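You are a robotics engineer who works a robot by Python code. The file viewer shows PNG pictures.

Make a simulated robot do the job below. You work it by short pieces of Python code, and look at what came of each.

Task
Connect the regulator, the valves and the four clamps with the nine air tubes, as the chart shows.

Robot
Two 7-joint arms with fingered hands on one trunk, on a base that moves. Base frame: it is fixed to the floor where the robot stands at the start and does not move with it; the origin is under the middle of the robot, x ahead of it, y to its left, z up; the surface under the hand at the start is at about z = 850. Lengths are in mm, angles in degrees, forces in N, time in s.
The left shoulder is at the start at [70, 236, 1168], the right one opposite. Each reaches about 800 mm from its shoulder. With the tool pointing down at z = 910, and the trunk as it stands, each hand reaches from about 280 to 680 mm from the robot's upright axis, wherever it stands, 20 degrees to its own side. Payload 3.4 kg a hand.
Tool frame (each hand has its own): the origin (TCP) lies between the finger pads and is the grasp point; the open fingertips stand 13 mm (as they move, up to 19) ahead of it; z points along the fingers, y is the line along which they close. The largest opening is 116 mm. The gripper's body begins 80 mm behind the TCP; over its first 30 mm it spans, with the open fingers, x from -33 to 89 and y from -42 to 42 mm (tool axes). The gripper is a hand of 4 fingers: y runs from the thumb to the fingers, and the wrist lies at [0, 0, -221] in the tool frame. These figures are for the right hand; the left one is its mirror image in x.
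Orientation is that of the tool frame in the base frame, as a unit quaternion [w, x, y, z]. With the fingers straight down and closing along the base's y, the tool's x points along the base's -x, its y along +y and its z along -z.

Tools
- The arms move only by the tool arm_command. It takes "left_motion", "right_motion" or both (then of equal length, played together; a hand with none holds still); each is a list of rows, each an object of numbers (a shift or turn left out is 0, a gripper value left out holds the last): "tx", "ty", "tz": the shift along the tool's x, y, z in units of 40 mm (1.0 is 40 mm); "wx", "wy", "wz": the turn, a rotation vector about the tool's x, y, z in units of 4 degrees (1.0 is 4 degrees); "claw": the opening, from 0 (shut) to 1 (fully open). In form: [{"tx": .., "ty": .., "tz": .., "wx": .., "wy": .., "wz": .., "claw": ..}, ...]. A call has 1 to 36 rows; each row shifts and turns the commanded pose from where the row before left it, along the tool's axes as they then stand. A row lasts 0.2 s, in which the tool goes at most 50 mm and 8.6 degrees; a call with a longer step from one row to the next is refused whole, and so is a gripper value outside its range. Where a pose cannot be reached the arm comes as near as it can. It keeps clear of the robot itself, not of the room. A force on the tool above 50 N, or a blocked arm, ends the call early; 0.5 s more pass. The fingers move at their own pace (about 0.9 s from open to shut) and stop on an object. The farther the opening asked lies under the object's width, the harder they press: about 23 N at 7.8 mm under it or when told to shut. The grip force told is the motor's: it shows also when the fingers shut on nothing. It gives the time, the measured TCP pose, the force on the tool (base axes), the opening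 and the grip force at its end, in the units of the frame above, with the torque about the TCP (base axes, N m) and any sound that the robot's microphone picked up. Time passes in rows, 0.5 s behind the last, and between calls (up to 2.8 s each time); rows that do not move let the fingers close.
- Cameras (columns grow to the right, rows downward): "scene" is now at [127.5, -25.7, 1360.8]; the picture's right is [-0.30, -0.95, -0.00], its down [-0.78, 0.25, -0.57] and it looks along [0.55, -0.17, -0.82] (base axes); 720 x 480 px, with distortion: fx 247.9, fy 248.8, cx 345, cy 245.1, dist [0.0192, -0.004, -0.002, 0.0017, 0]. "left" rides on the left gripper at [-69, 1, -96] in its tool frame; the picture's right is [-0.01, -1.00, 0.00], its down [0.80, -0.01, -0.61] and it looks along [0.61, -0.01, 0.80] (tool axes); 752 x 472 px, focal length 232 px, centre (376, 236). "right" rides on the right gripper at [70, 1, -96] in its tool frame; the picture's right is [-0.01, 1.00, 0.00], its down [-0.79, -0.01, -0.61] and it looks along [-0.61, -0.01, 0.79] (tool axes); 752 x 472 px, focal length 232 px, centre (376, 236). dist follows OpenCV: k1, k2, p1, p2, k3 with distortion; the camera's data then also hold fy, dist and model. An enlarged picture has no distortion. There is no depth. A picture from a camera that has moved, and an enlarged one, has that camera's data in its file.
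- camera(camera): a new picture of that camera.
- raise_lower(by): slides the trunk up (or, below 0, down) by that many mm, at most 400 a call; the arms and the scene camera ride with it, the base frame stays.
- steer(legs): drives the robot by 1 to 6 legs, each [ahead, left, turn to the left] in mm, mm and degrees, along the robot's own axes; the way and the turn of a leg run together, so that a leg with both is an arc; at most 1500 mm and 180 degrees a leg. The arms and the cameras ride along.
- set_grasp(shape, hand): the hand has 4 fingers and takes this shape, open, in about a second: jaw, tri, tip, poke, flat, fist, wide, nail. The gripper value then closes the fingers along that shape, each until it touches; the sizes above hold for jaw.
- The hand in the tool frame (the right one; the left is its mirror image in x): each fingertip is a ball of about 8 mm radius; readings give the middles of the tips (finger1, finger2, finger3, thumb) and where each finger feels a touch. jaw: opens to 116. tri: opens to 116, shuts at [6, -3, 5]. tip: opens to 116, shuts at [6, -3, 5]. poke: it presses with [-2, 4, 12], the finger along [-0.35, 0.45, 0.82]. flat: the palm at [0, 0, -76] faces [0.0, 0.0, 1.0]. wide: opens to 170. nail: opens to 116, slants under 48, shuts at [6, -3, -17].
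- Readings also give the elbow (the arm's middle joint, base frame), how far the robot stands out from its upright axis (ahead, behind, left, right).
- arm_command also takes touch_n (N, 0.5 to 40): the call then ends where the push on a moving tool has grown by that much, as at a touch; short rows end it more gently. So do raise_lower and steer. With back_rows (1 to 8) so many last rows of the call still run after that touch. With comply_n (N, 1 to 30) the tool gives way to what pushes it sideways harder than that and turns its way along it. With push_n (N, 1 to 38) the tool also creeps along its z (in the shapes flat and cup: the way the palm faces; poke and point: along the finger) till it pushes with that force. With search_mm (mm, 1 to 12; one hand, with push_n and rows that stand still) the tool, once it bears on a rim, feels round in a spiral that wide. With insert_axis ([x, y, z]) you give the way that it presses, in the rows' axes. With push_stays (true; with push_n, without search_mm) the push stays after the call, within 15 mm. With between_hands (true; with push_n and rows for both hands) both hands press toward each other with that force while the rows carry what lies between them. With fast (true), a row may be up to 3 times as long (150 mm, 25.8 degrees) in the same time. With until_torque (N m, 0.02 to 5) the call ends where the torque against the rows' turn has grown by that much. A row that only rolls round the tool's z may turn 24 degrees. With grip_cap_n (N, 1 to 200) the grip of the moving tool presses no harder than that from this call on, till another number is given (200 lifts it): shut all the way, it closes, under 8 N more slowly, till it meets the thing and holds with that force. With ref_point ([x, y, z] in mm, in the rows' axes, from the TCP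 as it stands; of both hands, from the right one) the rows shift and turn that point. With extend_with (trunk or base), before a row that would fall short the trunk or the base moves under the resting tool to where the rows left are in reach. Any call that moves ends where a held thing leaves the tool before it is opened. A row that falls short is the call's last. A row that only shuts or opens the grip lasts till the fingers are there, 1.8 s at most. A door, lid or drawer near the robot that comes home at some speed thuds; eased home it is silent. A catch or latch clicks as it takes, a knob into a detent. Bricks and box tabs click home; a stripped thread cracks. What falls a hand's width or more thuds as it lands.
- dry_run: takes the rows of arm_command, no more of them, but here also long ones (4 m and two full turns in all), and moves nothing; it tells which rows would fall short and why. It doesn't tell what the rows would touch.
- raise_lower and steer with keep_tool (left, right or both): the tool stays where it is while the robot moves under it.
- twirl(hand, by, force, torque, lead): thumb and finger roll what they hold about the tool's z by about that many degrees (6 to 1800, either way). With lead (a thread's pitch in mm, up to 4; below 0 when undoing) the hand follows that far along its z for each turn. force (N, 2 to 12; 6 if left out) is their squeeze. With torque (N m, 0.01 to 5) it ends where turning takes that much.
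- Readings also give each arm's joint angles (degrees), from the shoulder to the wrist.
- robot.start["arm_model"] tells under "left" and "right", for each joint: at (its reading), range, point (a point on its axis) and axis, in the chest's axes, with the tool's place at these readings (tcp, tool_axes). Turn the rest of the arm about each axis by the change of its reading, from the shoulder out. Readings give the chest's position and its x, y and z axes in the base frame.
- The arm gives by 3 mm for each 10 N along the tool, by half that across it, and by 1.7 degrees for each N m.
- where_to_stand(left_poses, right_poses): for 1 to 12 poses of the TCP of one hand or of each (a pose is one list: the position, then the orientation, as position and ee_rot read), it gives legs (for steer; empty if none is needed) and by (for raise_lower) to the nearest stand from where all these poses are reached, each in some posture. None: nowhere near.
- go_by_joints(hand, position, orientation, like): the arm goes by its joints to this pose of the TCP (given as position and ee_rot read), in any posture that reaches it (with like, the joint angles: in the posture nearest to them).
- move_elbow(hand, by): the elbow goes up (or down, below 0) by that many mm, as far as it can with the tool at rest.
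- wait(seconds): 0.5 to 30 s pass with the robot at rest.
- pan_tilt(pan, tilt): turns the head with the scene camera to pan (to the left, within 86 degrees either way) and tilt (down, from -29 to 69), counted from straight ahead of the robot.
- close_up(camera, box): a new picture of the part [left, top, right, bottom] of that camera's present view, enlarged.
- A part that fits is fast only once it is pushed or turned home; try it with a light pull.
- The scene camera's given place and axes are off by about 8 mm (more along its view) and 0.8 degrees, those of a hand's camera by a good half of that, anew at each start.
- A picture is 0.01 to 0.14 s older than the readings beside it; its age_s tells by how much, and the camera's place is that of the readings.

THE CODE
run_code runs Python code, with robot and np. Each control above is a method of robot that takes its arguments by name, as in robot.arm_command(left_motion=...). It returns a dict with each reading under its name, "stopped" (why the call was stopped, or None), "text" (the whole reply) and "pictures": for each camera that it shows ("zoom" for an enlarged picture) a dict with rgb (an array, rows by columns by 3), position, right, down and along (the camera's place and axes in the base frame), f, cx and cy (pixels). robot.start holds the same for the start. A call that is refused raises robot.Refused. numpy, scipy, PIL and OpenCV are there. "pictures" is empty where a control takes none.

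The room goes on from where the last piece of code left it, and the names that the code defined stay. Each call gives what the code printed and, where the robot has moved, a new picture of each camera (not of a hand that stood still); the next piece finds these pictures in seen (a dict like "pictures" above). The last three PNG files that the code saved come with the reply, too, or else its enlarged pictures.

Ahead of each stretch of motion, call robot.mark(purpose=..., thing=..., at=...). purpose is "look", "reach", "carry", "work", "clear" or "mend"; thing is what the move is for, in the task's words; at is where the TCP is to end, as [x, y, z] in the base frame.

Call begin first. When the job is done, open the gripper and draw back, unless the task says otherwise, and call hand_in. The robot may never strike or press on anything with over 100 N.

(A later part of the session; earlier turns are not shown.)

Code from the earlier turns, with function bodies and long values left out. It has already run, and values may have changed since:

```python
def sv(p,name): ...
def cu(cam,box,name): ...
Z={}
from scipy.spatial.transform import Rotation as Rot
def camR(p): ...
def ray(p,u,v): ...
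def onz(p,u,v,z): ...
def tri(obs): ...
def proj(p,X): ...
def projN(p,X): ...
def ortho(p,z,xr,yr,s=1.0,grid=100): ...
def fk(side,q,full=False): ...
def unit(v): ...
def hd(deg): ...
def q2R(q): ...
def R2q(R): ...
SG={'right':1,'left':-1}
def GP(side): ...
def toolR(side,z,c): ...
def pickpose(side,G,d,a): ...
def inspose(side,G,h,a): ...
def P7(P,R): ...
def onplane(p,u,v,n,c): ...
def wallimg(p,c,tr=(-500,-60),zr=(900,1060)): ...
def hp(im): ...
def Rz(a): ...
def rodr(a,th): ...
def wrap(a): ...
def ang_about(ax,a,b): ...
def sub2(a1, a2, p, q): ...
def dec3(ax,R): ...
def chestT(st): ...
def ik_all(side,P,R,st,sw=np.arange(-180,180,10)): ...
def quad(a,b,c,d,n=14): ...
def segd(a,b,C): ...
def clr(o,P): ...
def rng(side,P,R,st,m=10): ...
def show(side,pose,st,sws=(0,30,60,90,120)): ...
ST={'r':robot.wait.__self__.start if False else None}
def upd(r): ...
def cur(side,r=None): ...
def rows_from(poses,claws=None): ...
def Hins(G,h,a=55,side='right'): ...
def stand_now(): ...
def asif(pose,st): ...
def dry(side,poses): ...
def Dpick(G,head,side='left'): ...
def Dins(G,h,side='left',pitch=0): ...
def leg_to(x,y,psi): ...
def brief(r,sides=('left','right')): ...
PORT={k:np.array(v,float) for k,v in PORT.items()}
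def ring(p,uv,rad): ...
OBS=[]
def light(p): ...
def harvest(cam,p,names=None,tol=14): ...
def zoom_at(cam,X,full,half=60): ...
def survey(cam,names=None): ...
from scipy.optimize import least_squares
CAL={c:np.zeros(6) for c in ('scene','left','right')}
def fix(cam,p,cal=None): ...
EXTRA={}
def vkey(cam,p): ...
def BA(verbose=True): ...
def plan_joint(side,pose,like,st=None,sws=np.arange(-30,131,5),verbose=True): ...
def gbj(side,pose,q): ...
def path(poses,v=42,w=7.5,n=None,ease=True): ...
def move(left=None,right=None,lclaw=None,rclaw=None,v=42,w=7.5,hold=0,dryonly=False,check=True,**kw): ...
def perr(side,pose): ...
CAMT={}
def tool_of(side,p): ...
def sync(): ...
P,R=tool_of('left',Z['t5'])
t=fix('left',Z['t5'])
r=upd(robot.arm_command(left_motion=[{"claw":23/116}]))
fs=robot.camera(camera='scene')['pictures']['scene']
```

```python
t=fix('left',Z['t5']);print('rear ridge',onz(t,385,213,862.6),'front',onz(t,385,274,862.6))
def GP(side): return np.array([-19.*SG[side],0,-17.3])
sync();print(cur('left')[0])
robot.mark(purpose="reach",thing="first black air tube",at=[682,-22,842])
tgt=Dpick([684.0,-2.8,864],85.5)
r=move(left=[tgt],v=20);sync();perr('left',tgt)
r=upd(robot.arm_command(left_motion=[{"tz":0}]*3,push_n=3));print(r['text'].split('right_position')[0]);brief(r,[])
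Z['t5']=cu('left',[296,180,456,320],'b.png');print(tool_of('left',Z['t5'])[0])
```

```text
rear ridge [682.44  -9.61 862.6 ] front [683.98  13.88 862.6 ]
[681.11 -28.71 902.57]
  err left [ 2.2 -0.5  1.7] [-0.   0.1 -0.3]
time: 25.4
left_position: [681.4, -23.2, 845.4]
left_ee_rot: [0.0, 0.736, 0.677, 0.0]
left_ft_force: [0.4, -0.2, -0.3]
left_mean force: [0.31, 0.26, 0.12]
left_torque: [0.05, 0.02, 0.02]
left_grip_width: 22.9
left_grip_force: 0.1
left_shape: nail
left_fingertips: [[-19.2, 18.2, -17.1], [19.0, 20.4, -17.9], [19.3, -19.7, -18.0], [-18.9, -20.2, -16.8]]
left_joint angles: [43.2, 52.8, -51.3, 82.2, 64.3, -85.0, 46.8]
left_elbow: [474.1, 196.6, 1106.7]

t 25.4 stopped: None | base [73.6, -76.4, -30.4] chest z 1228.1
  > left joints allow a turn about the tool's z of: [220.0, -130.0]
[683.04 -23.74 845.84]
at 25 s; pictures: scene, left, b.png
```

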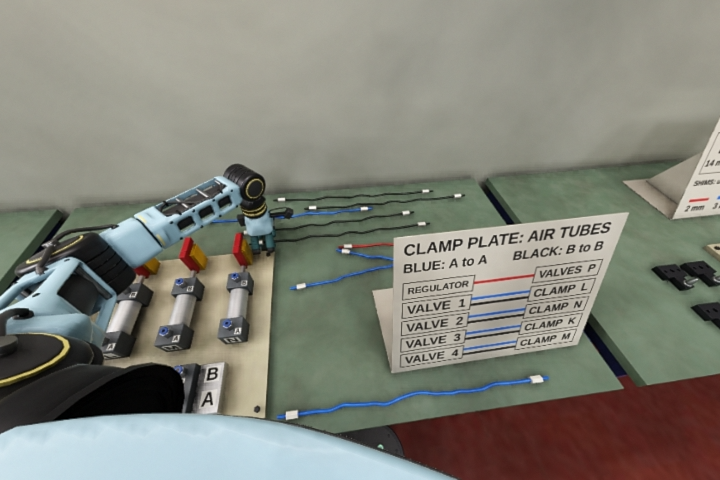

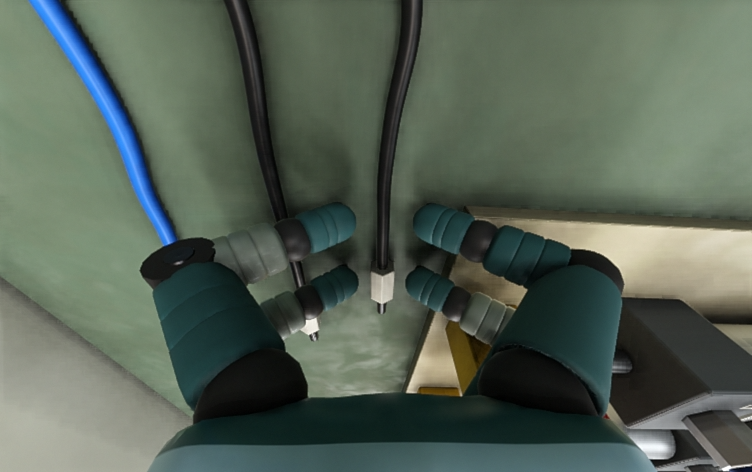

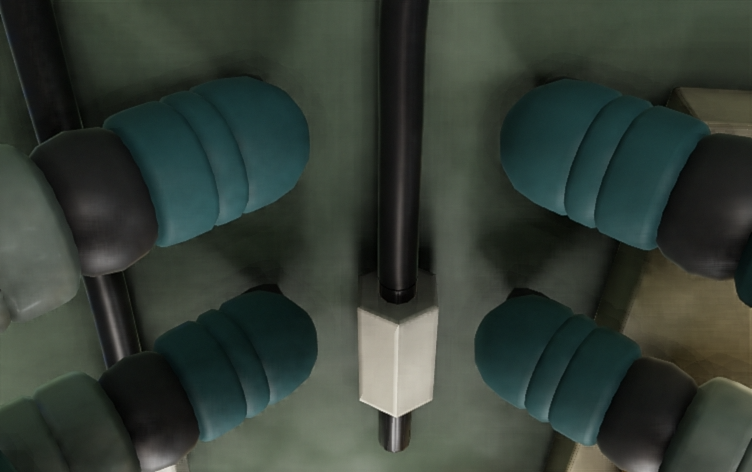

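```python
def tcam(side,p):
    """picture data expressed in the tool frame (with the fitted mount error)"""
    t,R=CAMT[side];q=dict(p);q.update(position=t,right=R[:,0],down=R[:,1],along=R[:,2]);return fix(side,q)
t=tcam('left',Z['t5']);print(light(t))
for X in ([19,19.5,-17.3],[19,-19.5,-17.3],[-19,19.5,-17.3],[-19,-19.5,-17.3]): print(X,proj(t,X))
for z in (-20,-18,-17,-16,-14): print(z,onz(t,398,325,z),onz(t,395,417,z),'w',np.linalg.norm(onz(t,359,306,z+3.5)-onz(t,438,308,z+3.5)))
```

```text
{'position': array([-70.88,   4.23, -95.37]), 'right': array([-0.02, -1.  , -0.  ]), 'down': array([ 0.79, -0.01, -0.61]), 'along': array([ 0.61, -0.01,  0.79]), 'f': 781.4, 'cx': 376.0, 'cy': 188.8, 'age_s': 0.042}
[19, 19.5, -17.3] [260.75 345.66]
[19, -19.5, -17.3] [521.67 347.74]
[-19, 19.5, -17.3] [237.59 132.52]
[-19, -19.5, -17.3] [563.12 136.37]
-20 [ 11.32  -0.63 -20.  ] [ 32.4   -0.89 -20.  ] w 11.415380669816034
-18 [ 13.5   -0.76 -18.  ] [ 35.14  -1.02 -18.  ] w 11.704857027726028
-17 [ 14.59  -0.82 -17.  ] [ 36.51  -1.09 -17.  ] w 11.849595206681025
-16 [ 15.68  -0.89 -16.  ] [ 37.88  -1.16 -16.  ] w 11.994333385636022
-14 [ 17.86  -1.02 -14.  ] [ 40.62  -1.29 -14.  ] w 12.283809743546017
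at 25 s; pictures: none, as the robot has not moved
```

```python
r=upd(robot.arm_command(left_motion=[{"tx":2/40,"tz":2.5/40}]+[{"tz":0}]*5,push_n=3));print(r['left_position'],r['left_ft_force'],r.get('left_touch'))
r=upd(robot.arm_command(left_motion=[{"claw":0.0},{"tz":0},{"tz":0}],push_n=3,grip_cap_n=5));print(r['text'].split('right_position')[0]);brief(r,[])
Z['t5']=cu('left',[296,180,456,320],'b.png')
```

```text
[683.7, -21.6, 842.2] [0.8, -0.2, 3.6] [[-17.2, 17.2, -8.6], [18.8, 17.3, -7.7], None, [-16.7, -17.8, -8.0]]
time: 27.9
left_position: [682.8, -21.4, 842.7]
left_ee_rot: [0.001, 0.736, 0.677, 0.0]
left_ft_force: [-0.5, -1.1, 6.0]
left_mean force: [-0.19, 0.05, 3.75]
left_torque: [-0.05, 0.05, 0.05]
left_grip_width: 1.2
left_grip_force: 5.6
left_shape: nail
left_fingertips: [[-18.9, 8.0, -16.0], [18.9, 13.0, -17.1], [18.4, -14.5, -16.8], [-19.0, -7.3, -16.1]]
left_touch: [[-17.8, 5.6, -8.4], -, -, [-16.1, -4.2, -7.6]]
left_joint angles: [42.8, 52.9, -51.3, 81.8, 64.3, -84.4, 46.3]
left_elbow: [473.1, 198.0, 1102.9]

t 27.9 stopped: None | base [73.6, -76.4, -30.4] chest z 1228.0
  > left_touch: [[-17.8, 5.6, -8.4], -, -, [-16.1, -4.2, -7.6]]
  > left joints allow a turn about the tool's z of: [220.0, -130.0]
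at 28 s; pictures: scene, left, b.png
```

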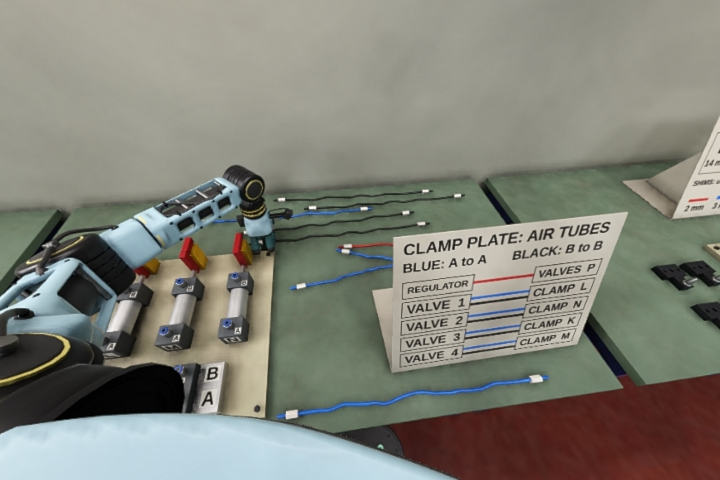

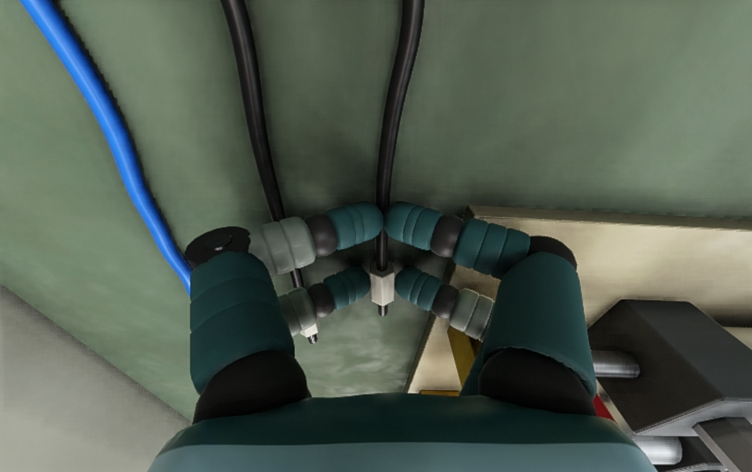

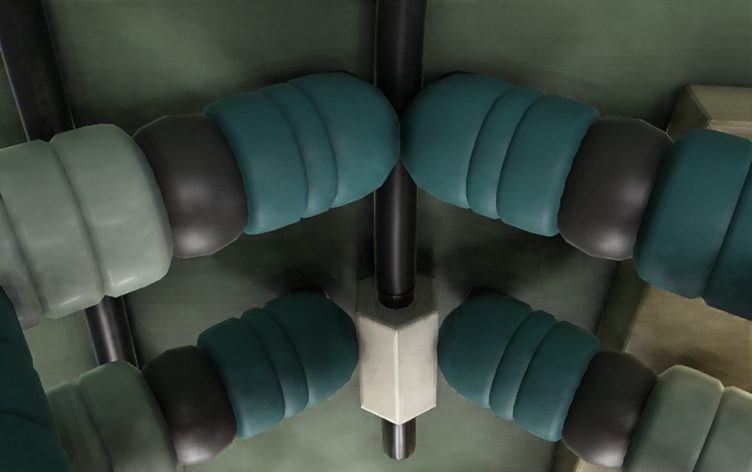

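```python
robot.mark(purpose="carry",thing="first black air tube",at=[683,-22,866])
r=upd(robot.arm_command(left_motion=[{"tz":-0.2}]*3));print(r['text'].split('right_position')[0]);brief(r,[])
Z['t5']=cu('left',[296,180,456,320],'b.png')
fs=robot.camera(camera='scene')['pictures']['scene']
Z['t4']=zoom_at('scene',[684,-30,880],fs,45);sv(Z['t4'],'a.png')
```

```text
time: 29.1
left_position: [684.0, -21.3, 864.1]
left_ee_rot: [0.0, 0.736, 0.677, 0.0]
left_ft_force: [-0.3, 0.2, -0.7]
left_torque: [0.04, -0.01, 0.03]
left_grip_width: 1.7
left_grip_force: 5.2
left_shape: nail
left_fingertips: [[-18.8, 7.9, -16.9], [19.0, 11.3, -17.9], [18.9, -12.3, -19.1], [-19.2, -6.5, -17.3]]
left_touch: [-, [18.1, 5.6, -15.1], [18.9, -6.9, -13.9], -]
left_joint angles: [44.0, 54.2, -50.2, 84.2, 65.3, -87.2, 47.1]
left_elbow: [476.1, 201.2, 1110.4]

t 29.1 stopped: None | base [73.6, -76.4, -30.4] chest z 1228.2
  > left_touch: [-, [18.1, 5.6, -15.1], [18.9, -6.9, -13.9], -]
  > left joints allow a turn about the tool's z of: [220.0, -130.0]
at 29 s; pictures: scene, left, b.png, a.png
```

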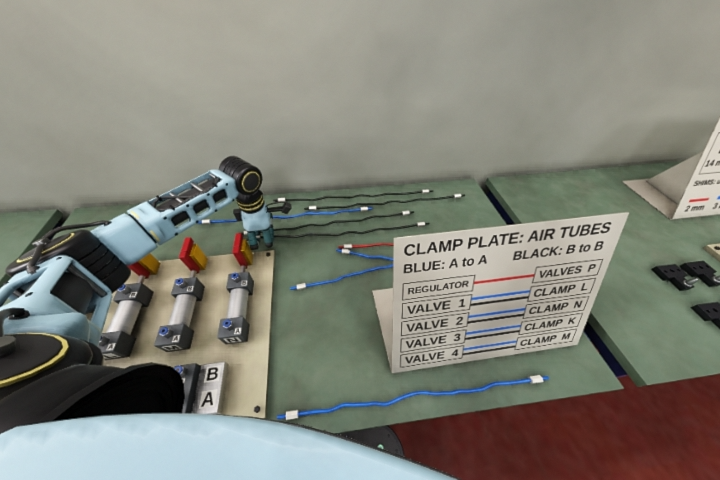

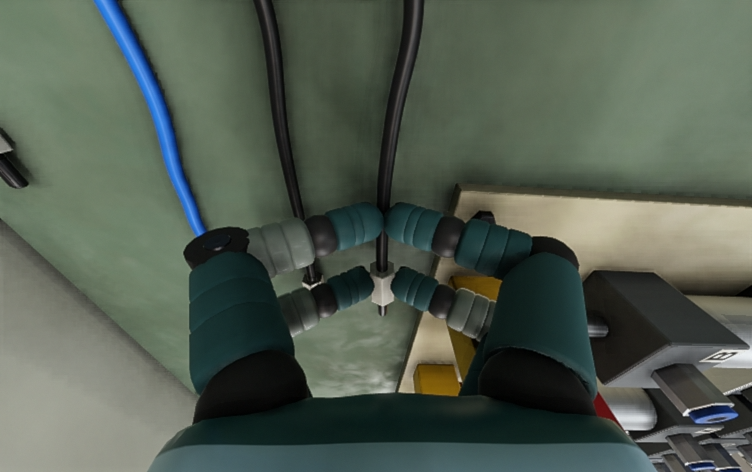

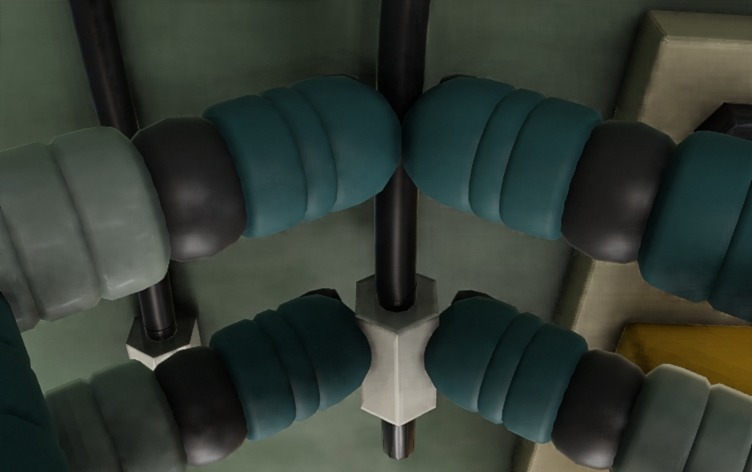

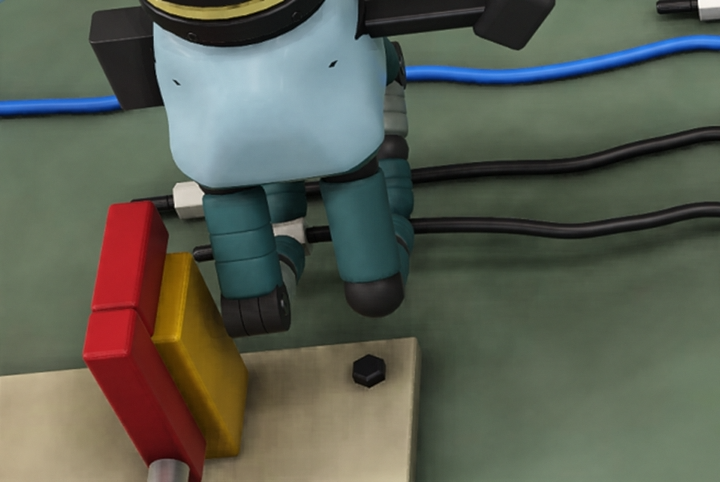

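```python
r=upd(robot.arm_command(left_motion=[{"claw":0.0},{"tz":0},{"tz":0}],grip_cap_n=14));print(r['text'].split('right_position')[0]);brief(r,[])
Z['t6']=cu('left',[296,180,456,320],'b.png')
```

```text
time: 29.8
left_position: [683.9, -21.3, 864.0]
left_ee_rot: [0.0, 0.736, 0.677, 0.0]
left_ft_force: [-0.5, -0.4, 0.1]
left_mean force: [0.3, -0.13, 0.05]
left_torque: [-0.05, 0.0, -0.04]
left_grip_width: 1.7
left_grip_force: 5.4
left_shape: nail
left_fingertips: [[-18.8, 7.9, -16.9], [19.0, 11.3, -17.9], [18.9, -12.3, -19.1], [-19.2, -6.5, -17.3]]
left_touch: [-, [18.5, 5.6, -14.9], [18.7, -7.0, -15.4], -]
left_joint angles: [44.1, 54.2, -50.2, 84.2, 65.3, -87.3, 47.1]
left_elbow: [474.7, 202.7, 1108.3]

t 29.8 stopped: None | base [73.6, -76.4, -30.4] chest z 1228.3
  > left_touch: [-, [18.5, 5.6, -14.9], [18.7, -7.0, -15.4], -]
  > left joints allow a turn about the tool's z of: [220.0, -130.0]
at 30 s; pictures: scene, b.png
```

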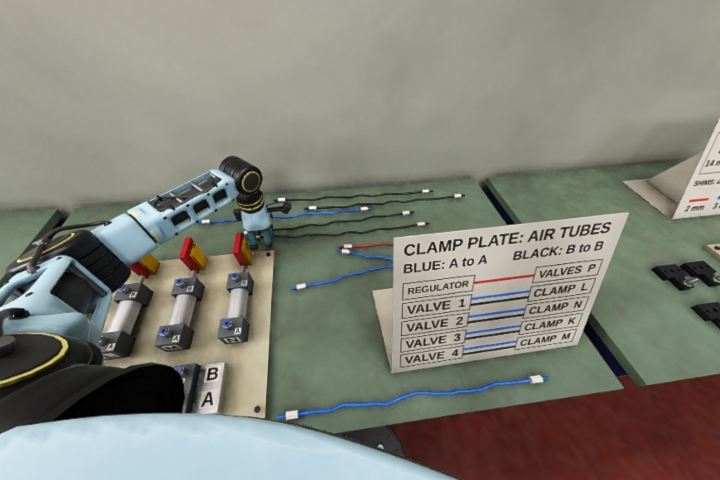

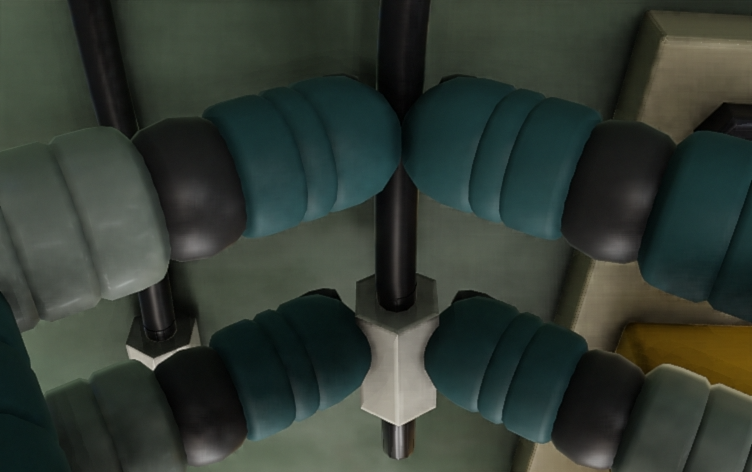

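```python
CMD={}
def setcmd(side,P,R): CMD[side]=(np.array(P,float),R)
setcmd('left',[683.6,-21.3,864.3],q2R([0,0.736,0.677,0]))
def cur(side,r=None):
    if r is None and side in CMD: return CMD[side]
    r=r or ST['r'];return np.array(r[side+'_position'],float),q2R(r[side+'_ee_rot'])
def meas(side): return cur(side,ST['r'])
_move=move
def move(left=None,right=None,**kw):
    r=_move(left=left,right=right,**kw)
    if r is None: return
    for s,x in (('left',left),('right',right)):
        if x is None: continue
        if r['stopped'] or 'short' in r['text'] or 'push_n' in kw: CMD[s]=meas(s)
        else: CMD[s]=x[-1]
    return r
def perr(side,pose=None):
    pose=pose or CMD[side];P,R=meas(side);print('  err',side,(P-pose[0]).round(1),np.degrees(Rot.from_matrix(R@pose[1].T).as_rotvec()).round(1))
P,R=cur('left')
robot.mark(purpose="carry",thing="first black air tube",at=[675,-70,1020])
r=move(left=[(P+[0,-6,40],R),(P+[-8,-50,155],R)],lclaw=0,v=25,grip_cap_n=200);brief(r,['left']);perr('left');print(r['left_fingertips'])
Z['t6']=cu('left',[296,180,456,320],'b.png')
cu('scene',[210,130,480,280],'a.png');
```

```text
t 31.9 stopped: None | base [73.6, -76.4, -30.4] chest z 1228.2
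  left [675.8, -70.4, 1020.8] F [0.4, -0.4, 0.2] w 1.6 gf 4.8 q [  63.   50.  -50.   89.   72. -108.   56.] E [ 506.  171. 1158.]
  > left_touch: [-, [17.9, 5.5, -15.4], [19.0, -7.2, -14.7], -]
  > left joints allow a turn about the tool's z of: [230.0, -120.0]
  err left [0.2 0.9 1.5] [ 0.1 -0.1  0.2]
[[-18.8, 7.9, -16.9], [19.0, 11.3, -17.9], [18.9, -12.3, -19.1], [-19.2, -6.5, -17.3]]
at 33 s; pictures: scene, left, b.png, a.png
```

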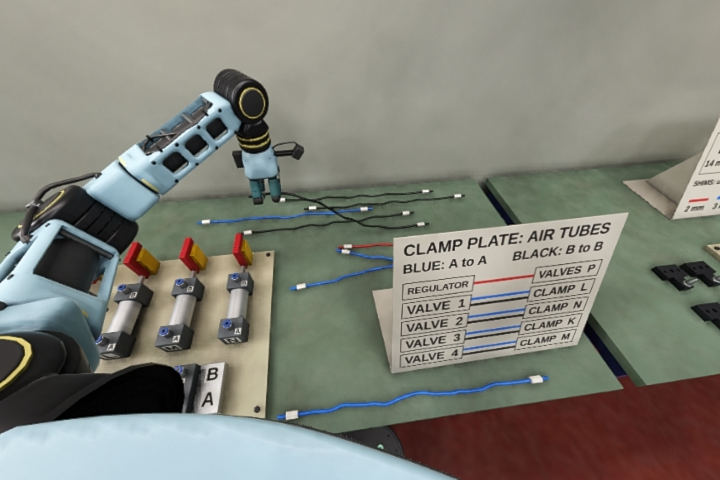

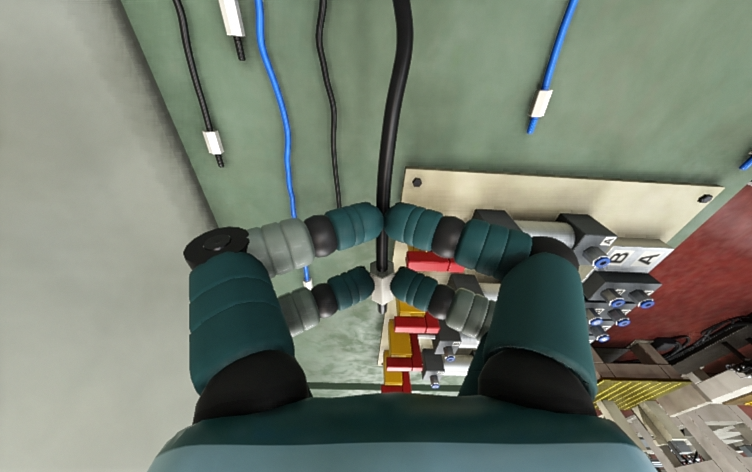

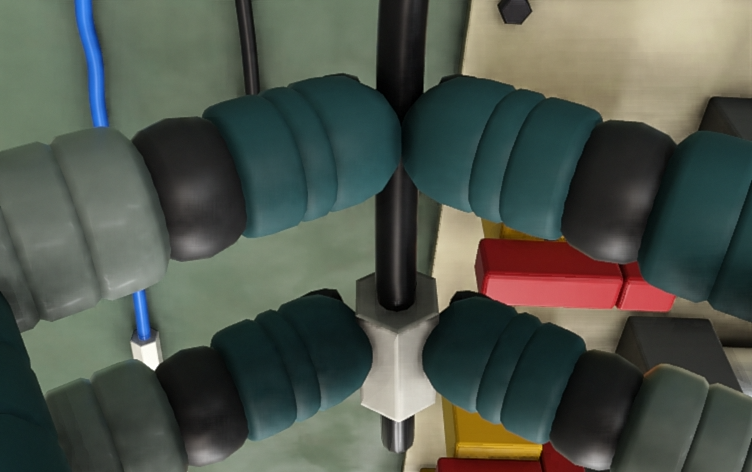

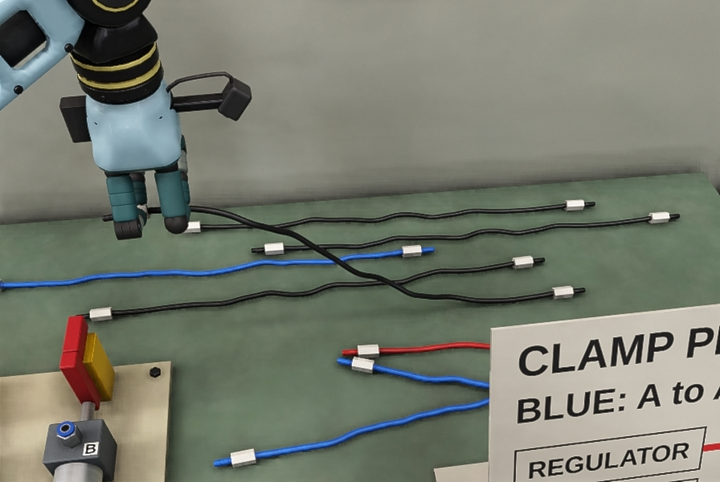

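```python
sI=(-20,130,10,1228)
carry=asif(Dins([390,190,1380],-55),sI);print(carry[0])
w1=Dins([665,-90,1200],-92,pitch=55);w2=Dins([590,-170,1350],-92,pitch=15)
print(cur('left')[1],w1[1])
move(left=[w1,w2,carry],dryonly=True)
for p in (w1,w2,carry): print('-');show('left',p,stand_now(),(30,60,90))
```

```text
[ 423.29 -314.36 1399.2 ]
[[ 0.08  1.    0.  ]
 [ 1.   -0.08  0.  ]
 [ 0.    0.   -1.  ]] [[ 0.03  1.   -0.02]
 [ 0.82 -0.03 -0.57]
 [-0.57 -0.   -0.82]]
17 rows; every row is in reach
left fingertips at the last pose, as now bent (base frame): [[434.0, -299.0, 1418.0], [437.0, -298.0, 1380.0], [414.0, -296.0, 1380.0], [419.0, -298.0, 1418.0]]
-
    30 [  61.   39.  -12.   90.   79. -115.   61.] E [ 512.  135. 1148.] clr 234
    30 [  61.   39.  -12.   90. -101.  115. -119.] E [ 512.  135. 1148.] clr 234
    60 [ 76.  59. -44.  90. 101. -95.  61.] E [ 503.  205. 1211.] clr 297
    60 [  76.   59.  -44.   90.  -79.   95. -119.] E [ 503.  205. 1211.] clr 297
    90 [ 122.   65. -105.   90.  124.  -76.   53.] E [ 478.  235. 1297.] clr 305
    90 [ 122.   65. -105.   90.  -56.   76. -127.] E [ 478.  235. 1297.] clr 305
    90 [-58. 115.  75.  90. 124. -76.  53.] E [ 478.  235. 1297.] clr 305
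    90 [ -58.  115.   75.   90.  -56.   76. -127.] E [ 478.  235. 1297.] clr 305
-
    30 [ 62.  41.  -9. 104.  97. -80.  78.] E [ 512.  146. 1156.] clr 242
    30 [  62.   41.   -9.  104.  -83.   80. -102.] E [ 512.  146. 1156.] clr 242
    60 [ 79.  64. -40. 104. 120. -59.  71.] E [ 492.  229. 1223.] clr 309
    60 [  79.   64.  -40.  104.  -60.   59. -109.] E [ 492.  229. 1223.] clr 309
    90 [ 143.   70. -117.  104.  154.  -43.   50.] E [ 449.  266. 1314.] clr 310
    90 [ 143.   70. -117.  104.  -26.   43. -130.] E [ 449.  266. 1314.] clr 310
    90 [-37. 110.  63. 104. 154. -43.  50.] E [ 449.  266. 1314.] clr 310
    90 [ -37.  110.   63.  104.  -26.   43. -130.] E [ 449.  266. 1314.] clr 310
-
    30 [ 61.  15. -20. 125.  65. -69. 104.] E [ 497.   24. 1123.] clr 209
    30 [  61.   15.  -20.  125. -115.   69.  -76.] E [ 497.   24. 1123.] clr 209
    60 [ 76.  40. -39. 125.  75. -45. 114.] E [ 524.  120. 1197.] clr 239
    60 [  76.   40.  -39.  125. -105.   45.  -66.] E [ 524.  120. 1197.] clr 239
    90 [111.  55. -77. 125.  84. -20. 122.] E [ 501.  189. 1299.] clr 239
    90 [111.  55. -77. 125. -96.  20. -58.] E [ 501.  189. 1299.] clr 239
at 36 s; pictures: scene
```

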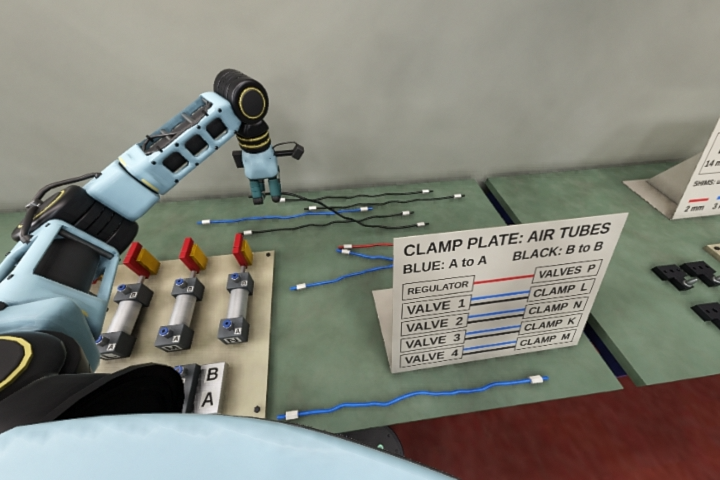

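```python
robot.mark(purpose="carry",thing="first black air tube",at=w2[0].round().tolist())
r=move(left=[w1,w2],v=30,w=6);brief(r,['left']);perr('left');print(r['left_fingertips'])
Z['t6']=cu('left',[296,180,456,320],'b.png')
```

```text
t 39.8 stopped: None | base [73.6, -76.4, -30.4] chest z 1227.8
  left [591.3, -192.1, 1364.4] F [-0.4, 0.2, -1.0] w 1.4 gf 4.3 q [ 65.  51. -17. 104. 106. -72.  77.] E [ 506.  179. 1176.]
  > left_touch: [-, [18.3, 5.5, -14.9], [18.0, -5.7, -15.1], -]
  > left joints allow a turn about the tool's z of: [250.0, -100.0]
  err left [ 2.1 -0.5  0.5] [0.2 0.  0. ]
[[-18.8, 7.9, -16.9], [19.0, 11.3, -17.9], [19.4, -11.4, -19.3], [-19.2, -6.5, -17.3]]
at 40 s; pictures: scene, left, b.png
```

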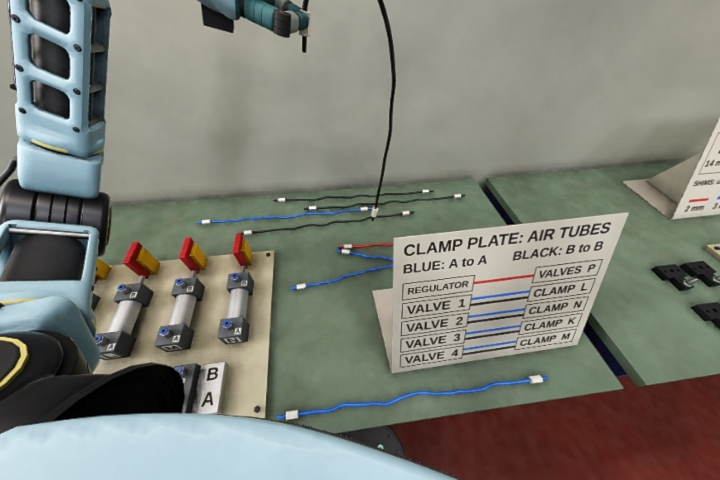

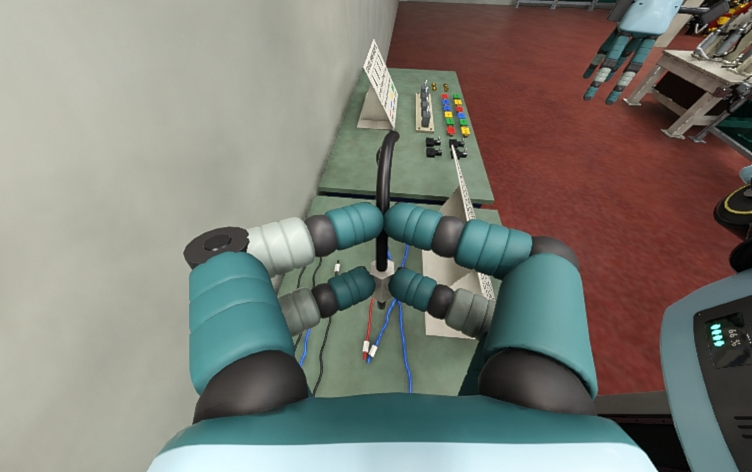

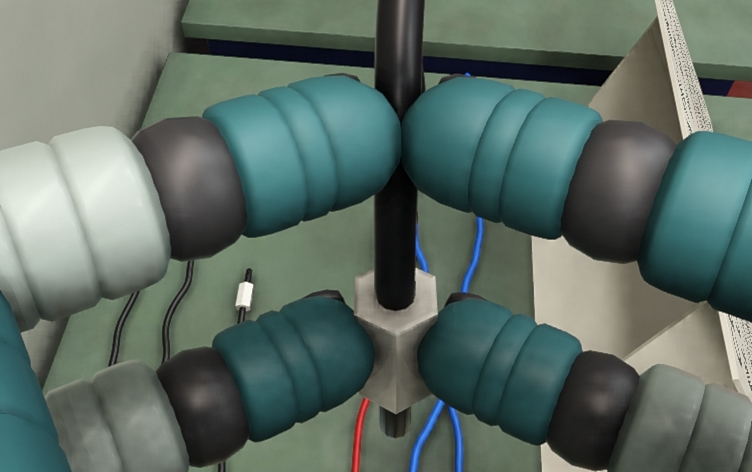

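```python
Z['t7']=cu('scene',[250,0,340,60],'a.png')
Z['t8']=cu('scene',[330,180,420,240],'b.png')
Z['t9']=cu('left',[296,180,456,320],'c.png')
```

```text
at 42 s; pictures: a.png, b.png, c.png
```

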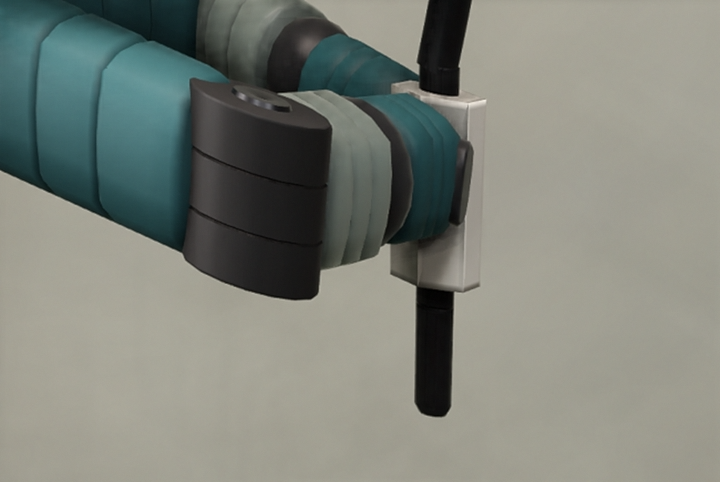

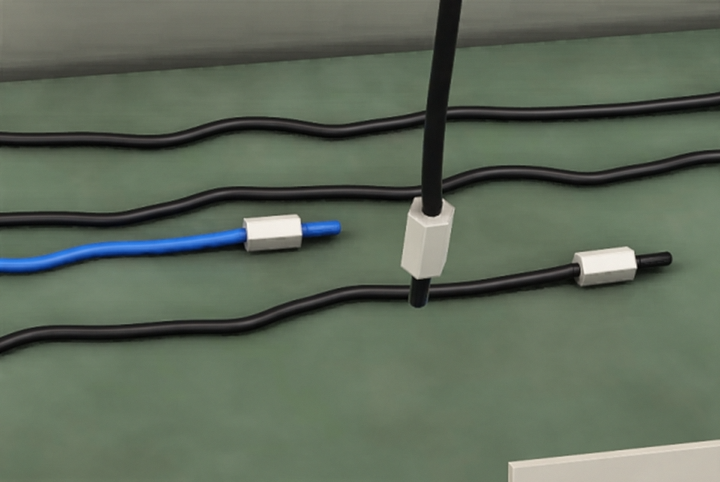

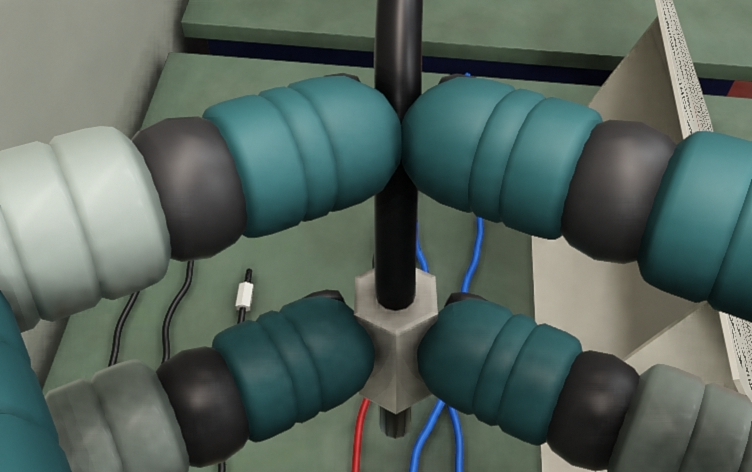

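```python
a=fix('scene',Z['t7']);b=fix('left',Z['t9']);P,R=tool_of('left',Z['t9'])
for nm,o in dict(tip=[(a,433,411),(b,395,428)],rear=[(a,439,93),(b,395,296)],front=[(a,435,284),(b,396,385)]).items():
    X,e=tri(o);print(nm,X,e,R.T@(X-P), R.T@(onplane(*o[0],R[:,1],R[:,1]@P)-P))
t=tcam('left',Z['t9'])
for z in (-20,-18,-16): print(z,onz(t,395,327,z),onz(t,397,412,z),'w',np.linalg.norm(onz(t,356,305,z+3.5)-onz(t,437,307,z+3.5)))
c=fix('scene',Z['t8'])
print(onplane(c,418,303,R[:,1],R[:,1]@P),onplane(c,431,208,R[:,1],R[:,1]@P))
```

```text
tip [ 590.02 -169.98 1317.25] [0.46, 0.46] [50.58 -1.74 -8.56] [50.72  0.   -7.91]
rear [ 591.13 -175.71 1355.28] [0.29, 0.29] [ 12.37  -0.42 -12.89] [ 12.22  -0.   -12.62]
front [ 590.34 -171.88 1333.14] [0.86, 0.86] [ 34.74  -1.35 -10.84] [34.47 -0.   -9.96]
-20 [ 11.73  -0.22 -20.  ] [ 31.12  -1.16 -20.  ] w 11.689649254470618
-18 [ 13.93  -0.34 -18.  ] [ 33.83  -1.3  -18.  ] w 11.986080638522218
-16 [ 16.12  -0.46 -16.  ] [ 36.54  -1.44 -16.  ] w 12.282512022573814
[ 586.39 -324.85  975.97] [ 586.44 -323.29 1016.57]
at 42 s; pictures: none, as the robot has not moved
```

```python
carry=asif(Dins([400,170,1560],-50),sI);print(carry[0])
w3=Dins([560,-190,1500],-90,pitch=4)
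robot.mark(purpose="carry",thing="first black air tube",at=Dins([400,170,1560],-50)[0].round().tolist())
def drive(x,y,psi,**kw):
    s0=stand_now();r=upd(robot.steer(legs=[leg_to(x,y,psi)],**kw));b1=r['robot x, y, heading']
    for s in list(CMD): CMD[s]=meas(s)
    return r
r=move(left=[w3,carry],v=30,w=6);brief(r,['left']);perr('left')
f=robot.camera(camera='scene')['pictures']['scene'];sv(f,'a.png')
```

```text
[ 419.35 -335.85 1578.8 ]
t 46.2 stopped: None | base [73.6, -76.4, -30.4] chest z 1228.8
  left [419.9, -337.3, 1579.7] F [-0.7, 0.3, -1.0] w 1.3 gf 5.2 q [107.  20. -37.  92.  79. -62. 114.] E [ 504.   32. 1326.]
  > left_touch: [-, [18.1, 5.1, -14.9], [17.7, -5.4, -16.2], -]
  > left joints allow a turn about the tool's z of: [280.0, -60.0]
  err left [ 0.5 -1.5  0.9] [ 0.1  0.1 -0.1]
at 46 s; pictures: scene, left, a.png
```

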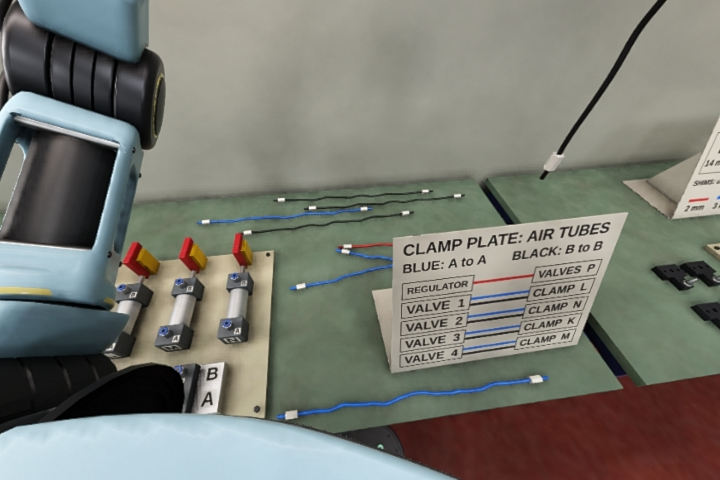

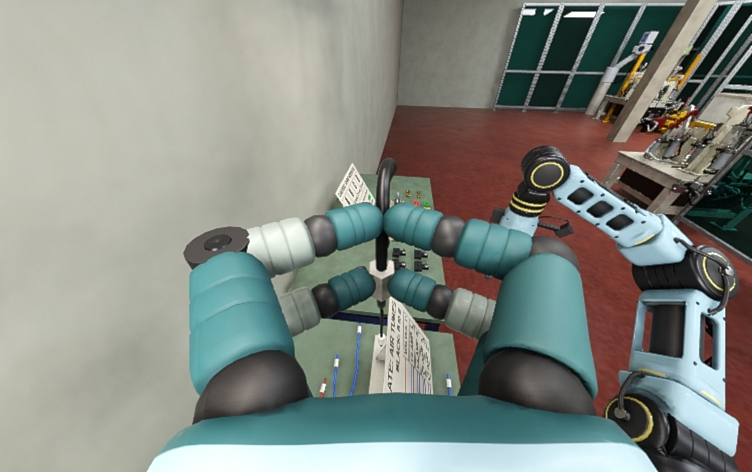

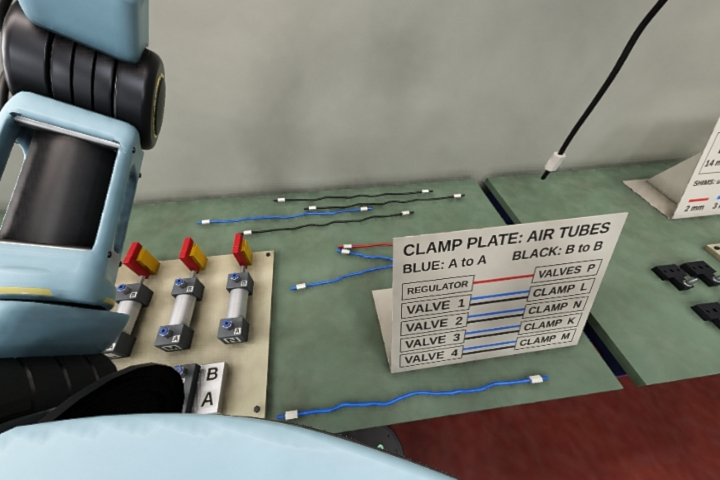

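```python
r=drive(-20,130,10);brief(r)
print(survey('scene'),survey('right'))
```

```text
t 50.7 stopped: None | base [-20.5, 129.1, 9.9] chest z 1228.7
  left [412.6, 154.1, 1579.9] F [-1.2, -0.4, 0.5] w 1.3 gf 5.2 q [107.  20. -37.  93.  79. -62. 114.] E [ 235.  490. 1326.]
  right [377.5, -274.9, 1276.8] F [0.1, -0.2, 0.1] w 115.9 gf 0.0 q [  20.  116.    8.   94.  120. -115.  -81.] E [ 112. -332. 1354.]
  > left_touch: [-, [18.1, 5.3, -15.8], [18.5, -5.0, -16.2], -]
['1A', '1B', '2A', '2B', '3A', '3B', '4A', '4B', 'KA', 'KB', 'LA', 'LB', 'MA', 'MB', 'NA', 'NB', 'P', 'R'] ['1A', '2A', '2B', '3A', '3B', '4A', '4B', 'KB', 'LA', 'LB', 'MA', 'NA', 'R']
at 54 s; pictures: scene, right, left, 228_zoom.png, 229_zoom.png, 230_zoom.png
```

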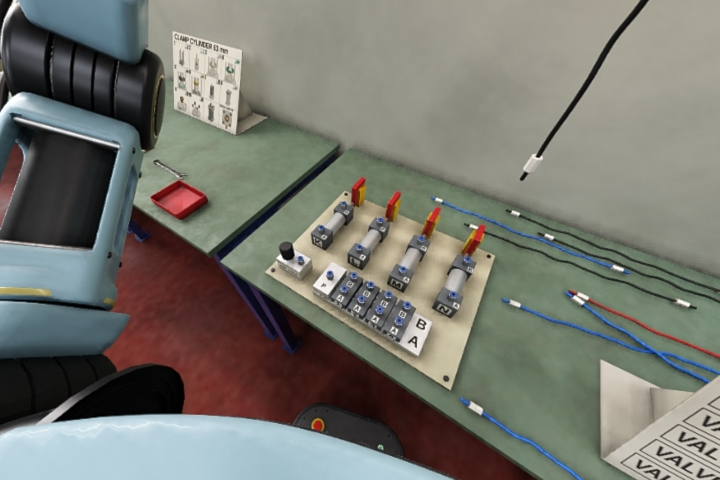

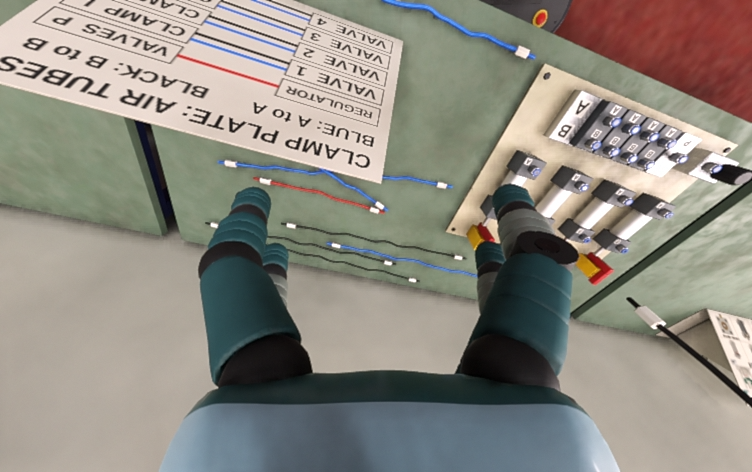

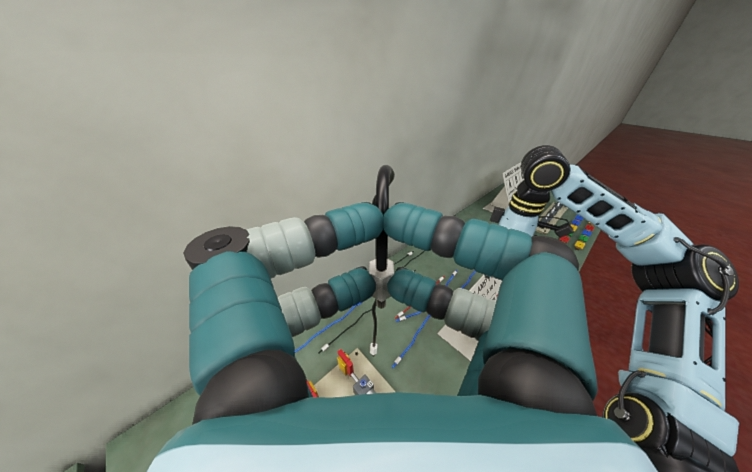

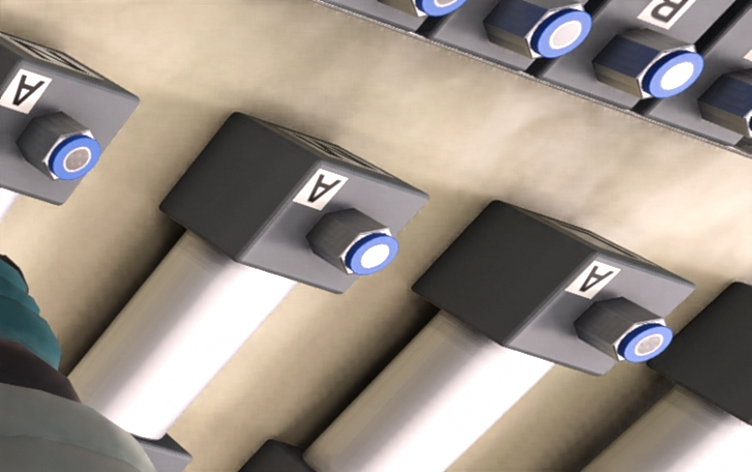

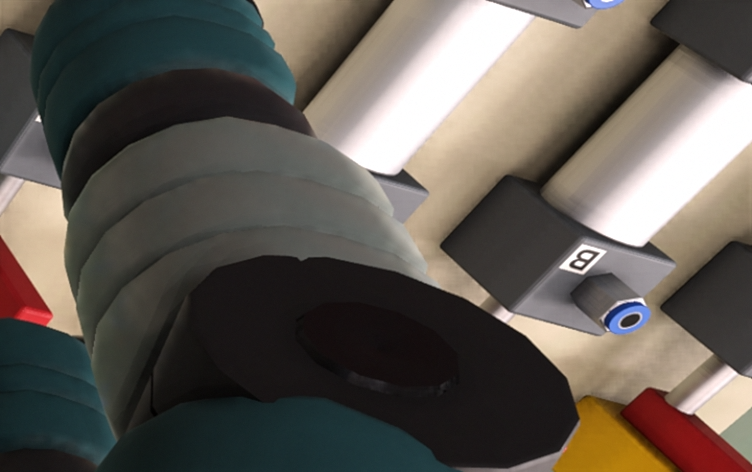

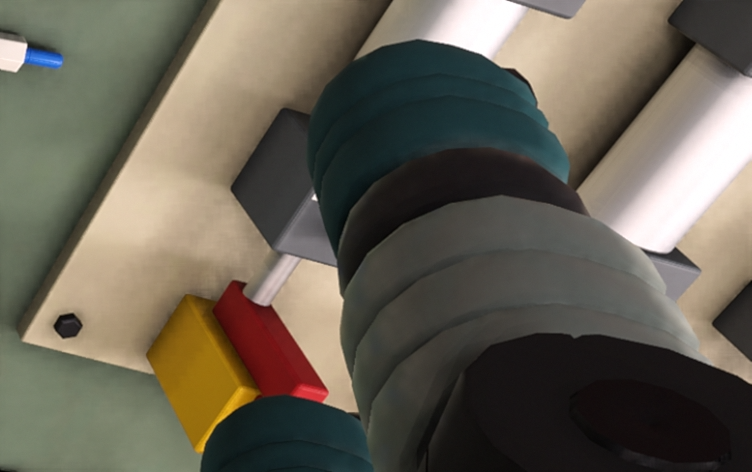

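```python
def BA(verbose=True,vs=(.7,.15)):
    names=list(PORT)+list(EXTRA);X0=np.array([{**PORT,**EXTRA}[n] for n in names]);cams=list(CAL)
    keys=sorted({vkey(o[0],o[1]) for o in OBS});ki=np.array([keys.index(vkey(o[0],o[1])) for o in OBS])
    ci=np.array([cams.index(o[0]) for o in OBS]);ni=np.array([names.index(o[2]) for o in OBS])
    Rs=np.array([camR(o[1]) for o in OBS]);Ps=np.array([o[1]['position'] for o in OBS])
    xy=[]
    for o in OBS:
        d=camR(o[1]).T@ray(o[1],o[3],o[4])[1];xy.append(d[:2]/d[2])
    xy=np.array(xy);sig=np.array([[4,4,6,.5,.5,.5],[2.5,2.5,3.5,.3,.3,.3],[2.5,2.5,3.5,.3,.3,.3]])
    vi=[names.index(n) for n in PORT if n[0] in '1234P'];ki2=[names.index(n) for n in PORT if n[0] in 'KLMN'];N=len(names)
    def parts(x): return x[:18].reshape(3,6),x[18:18+3*N].reshape(-1,3),x[18+3*N:].reshape(-1,6)
    def err(x):
        C,X,V=parts(x);c=C[ci]+V[ki];l=np.einsum('nji,nj->ni',Rs,X[ni]-Ps)-c[:,:3];l=Rot.from_rotvec(np.radians(c[:,3:])).inv().apply(l)
        return (l[:,:2]/l[:,2:]-xy)*l[:,2:]
    I=names.index
    def f(x):
        C,X,V=parts(x)
        return np.r_[err(x).ravel()/0.1,(C/sig).ravel(),(V/np.repeat(vs,3)).ravel(),(X-X0).ravel()/30,(X[vi,2]-X[vi,2].mean())/0.05,(X[ki2,2]-X[ki2,2].mean())/0.05,(np.linalg.norm(X[I('KA')]-X[I('NA')])-360)/0.3]
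    x=np.r_[np.array([CAL[c] for c in cams]).ravel(),X0.ravel(),np.zeros(6*len(keys))]
    s=least_squares(f,x,loss='soft_l1',f_scale=2.0);C,X,V=parts(s.x)
    for c,v in zip(cams,C): CAL[c]=v
    for n,v in zip(names,X): (PORT if n in PORT else EXTRA)[n]=v
    e=np.linalg.norm(err(s.x),axis=1)
    if verbose:
        print('rms',e.mean().round(2),'max',e.max().round(2),'n',len(e),'views',len(keys),'view shift sd',V.std(0));print({c:CAL[c] for c in CAL})
        print({n:PORT[n].round(1).tolist() for n in PORT})
BA()
Z['h1']=cu('scene',[490,135,580,195],'a.png');Z['h2']=cu('right',[600,280,700,345],'b.png');Z['h3']=cu('left',[330,320,420,378],'c.png')
```

```text
rms 0.04 max 0.12 n 112 views 11 view shift sd [0.18 0.18 0.18 0.03 0.03 0.04]
{'scene': array([-5.96,  1.81, -2.19, -0.24,  0.32, -0.86]), 'left': array([-3.55, -1.45, -0.82, -0.27,  0.41, -0.11]), 'right': array([-0.33, -2.82, -5.97,  0.11, -0.18,  0.13])}
{'R': [367.4, 415.6, 925.1], 'P': [361.4, 330.8, 925.0], '1B': [381.6, 277.7, 925.0], '1A': [340.0, 283.1, 925.1], '2B': [375.8, 233.1, 925.0], '2A': [334.2, 238.5, 925.0], '3B': [370.0, 188.5, 925.0], '3A': [328.4, 193.9, 925.0], '4B': [364.2, 143.8, 925.0], '4A': [322.6, 149.3, 925.0], 'KA': [476.4, 416.6, 928.1], 'KB': [587.4, 402.2, 928.0], 'LA': [460.8, 297.6, 928.1], 'LB': [571.9, 283.2, 928.0], 'MA': [445.3, 178.6, 928.1], 'MB': [556.3, 164.2, 928.1], 'NA': [429.7, 59.7, 928.0], 'NB': [540.8, 45.2, 928.1]}
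at 54 s; pictures: a.png, b.png, c.png
```

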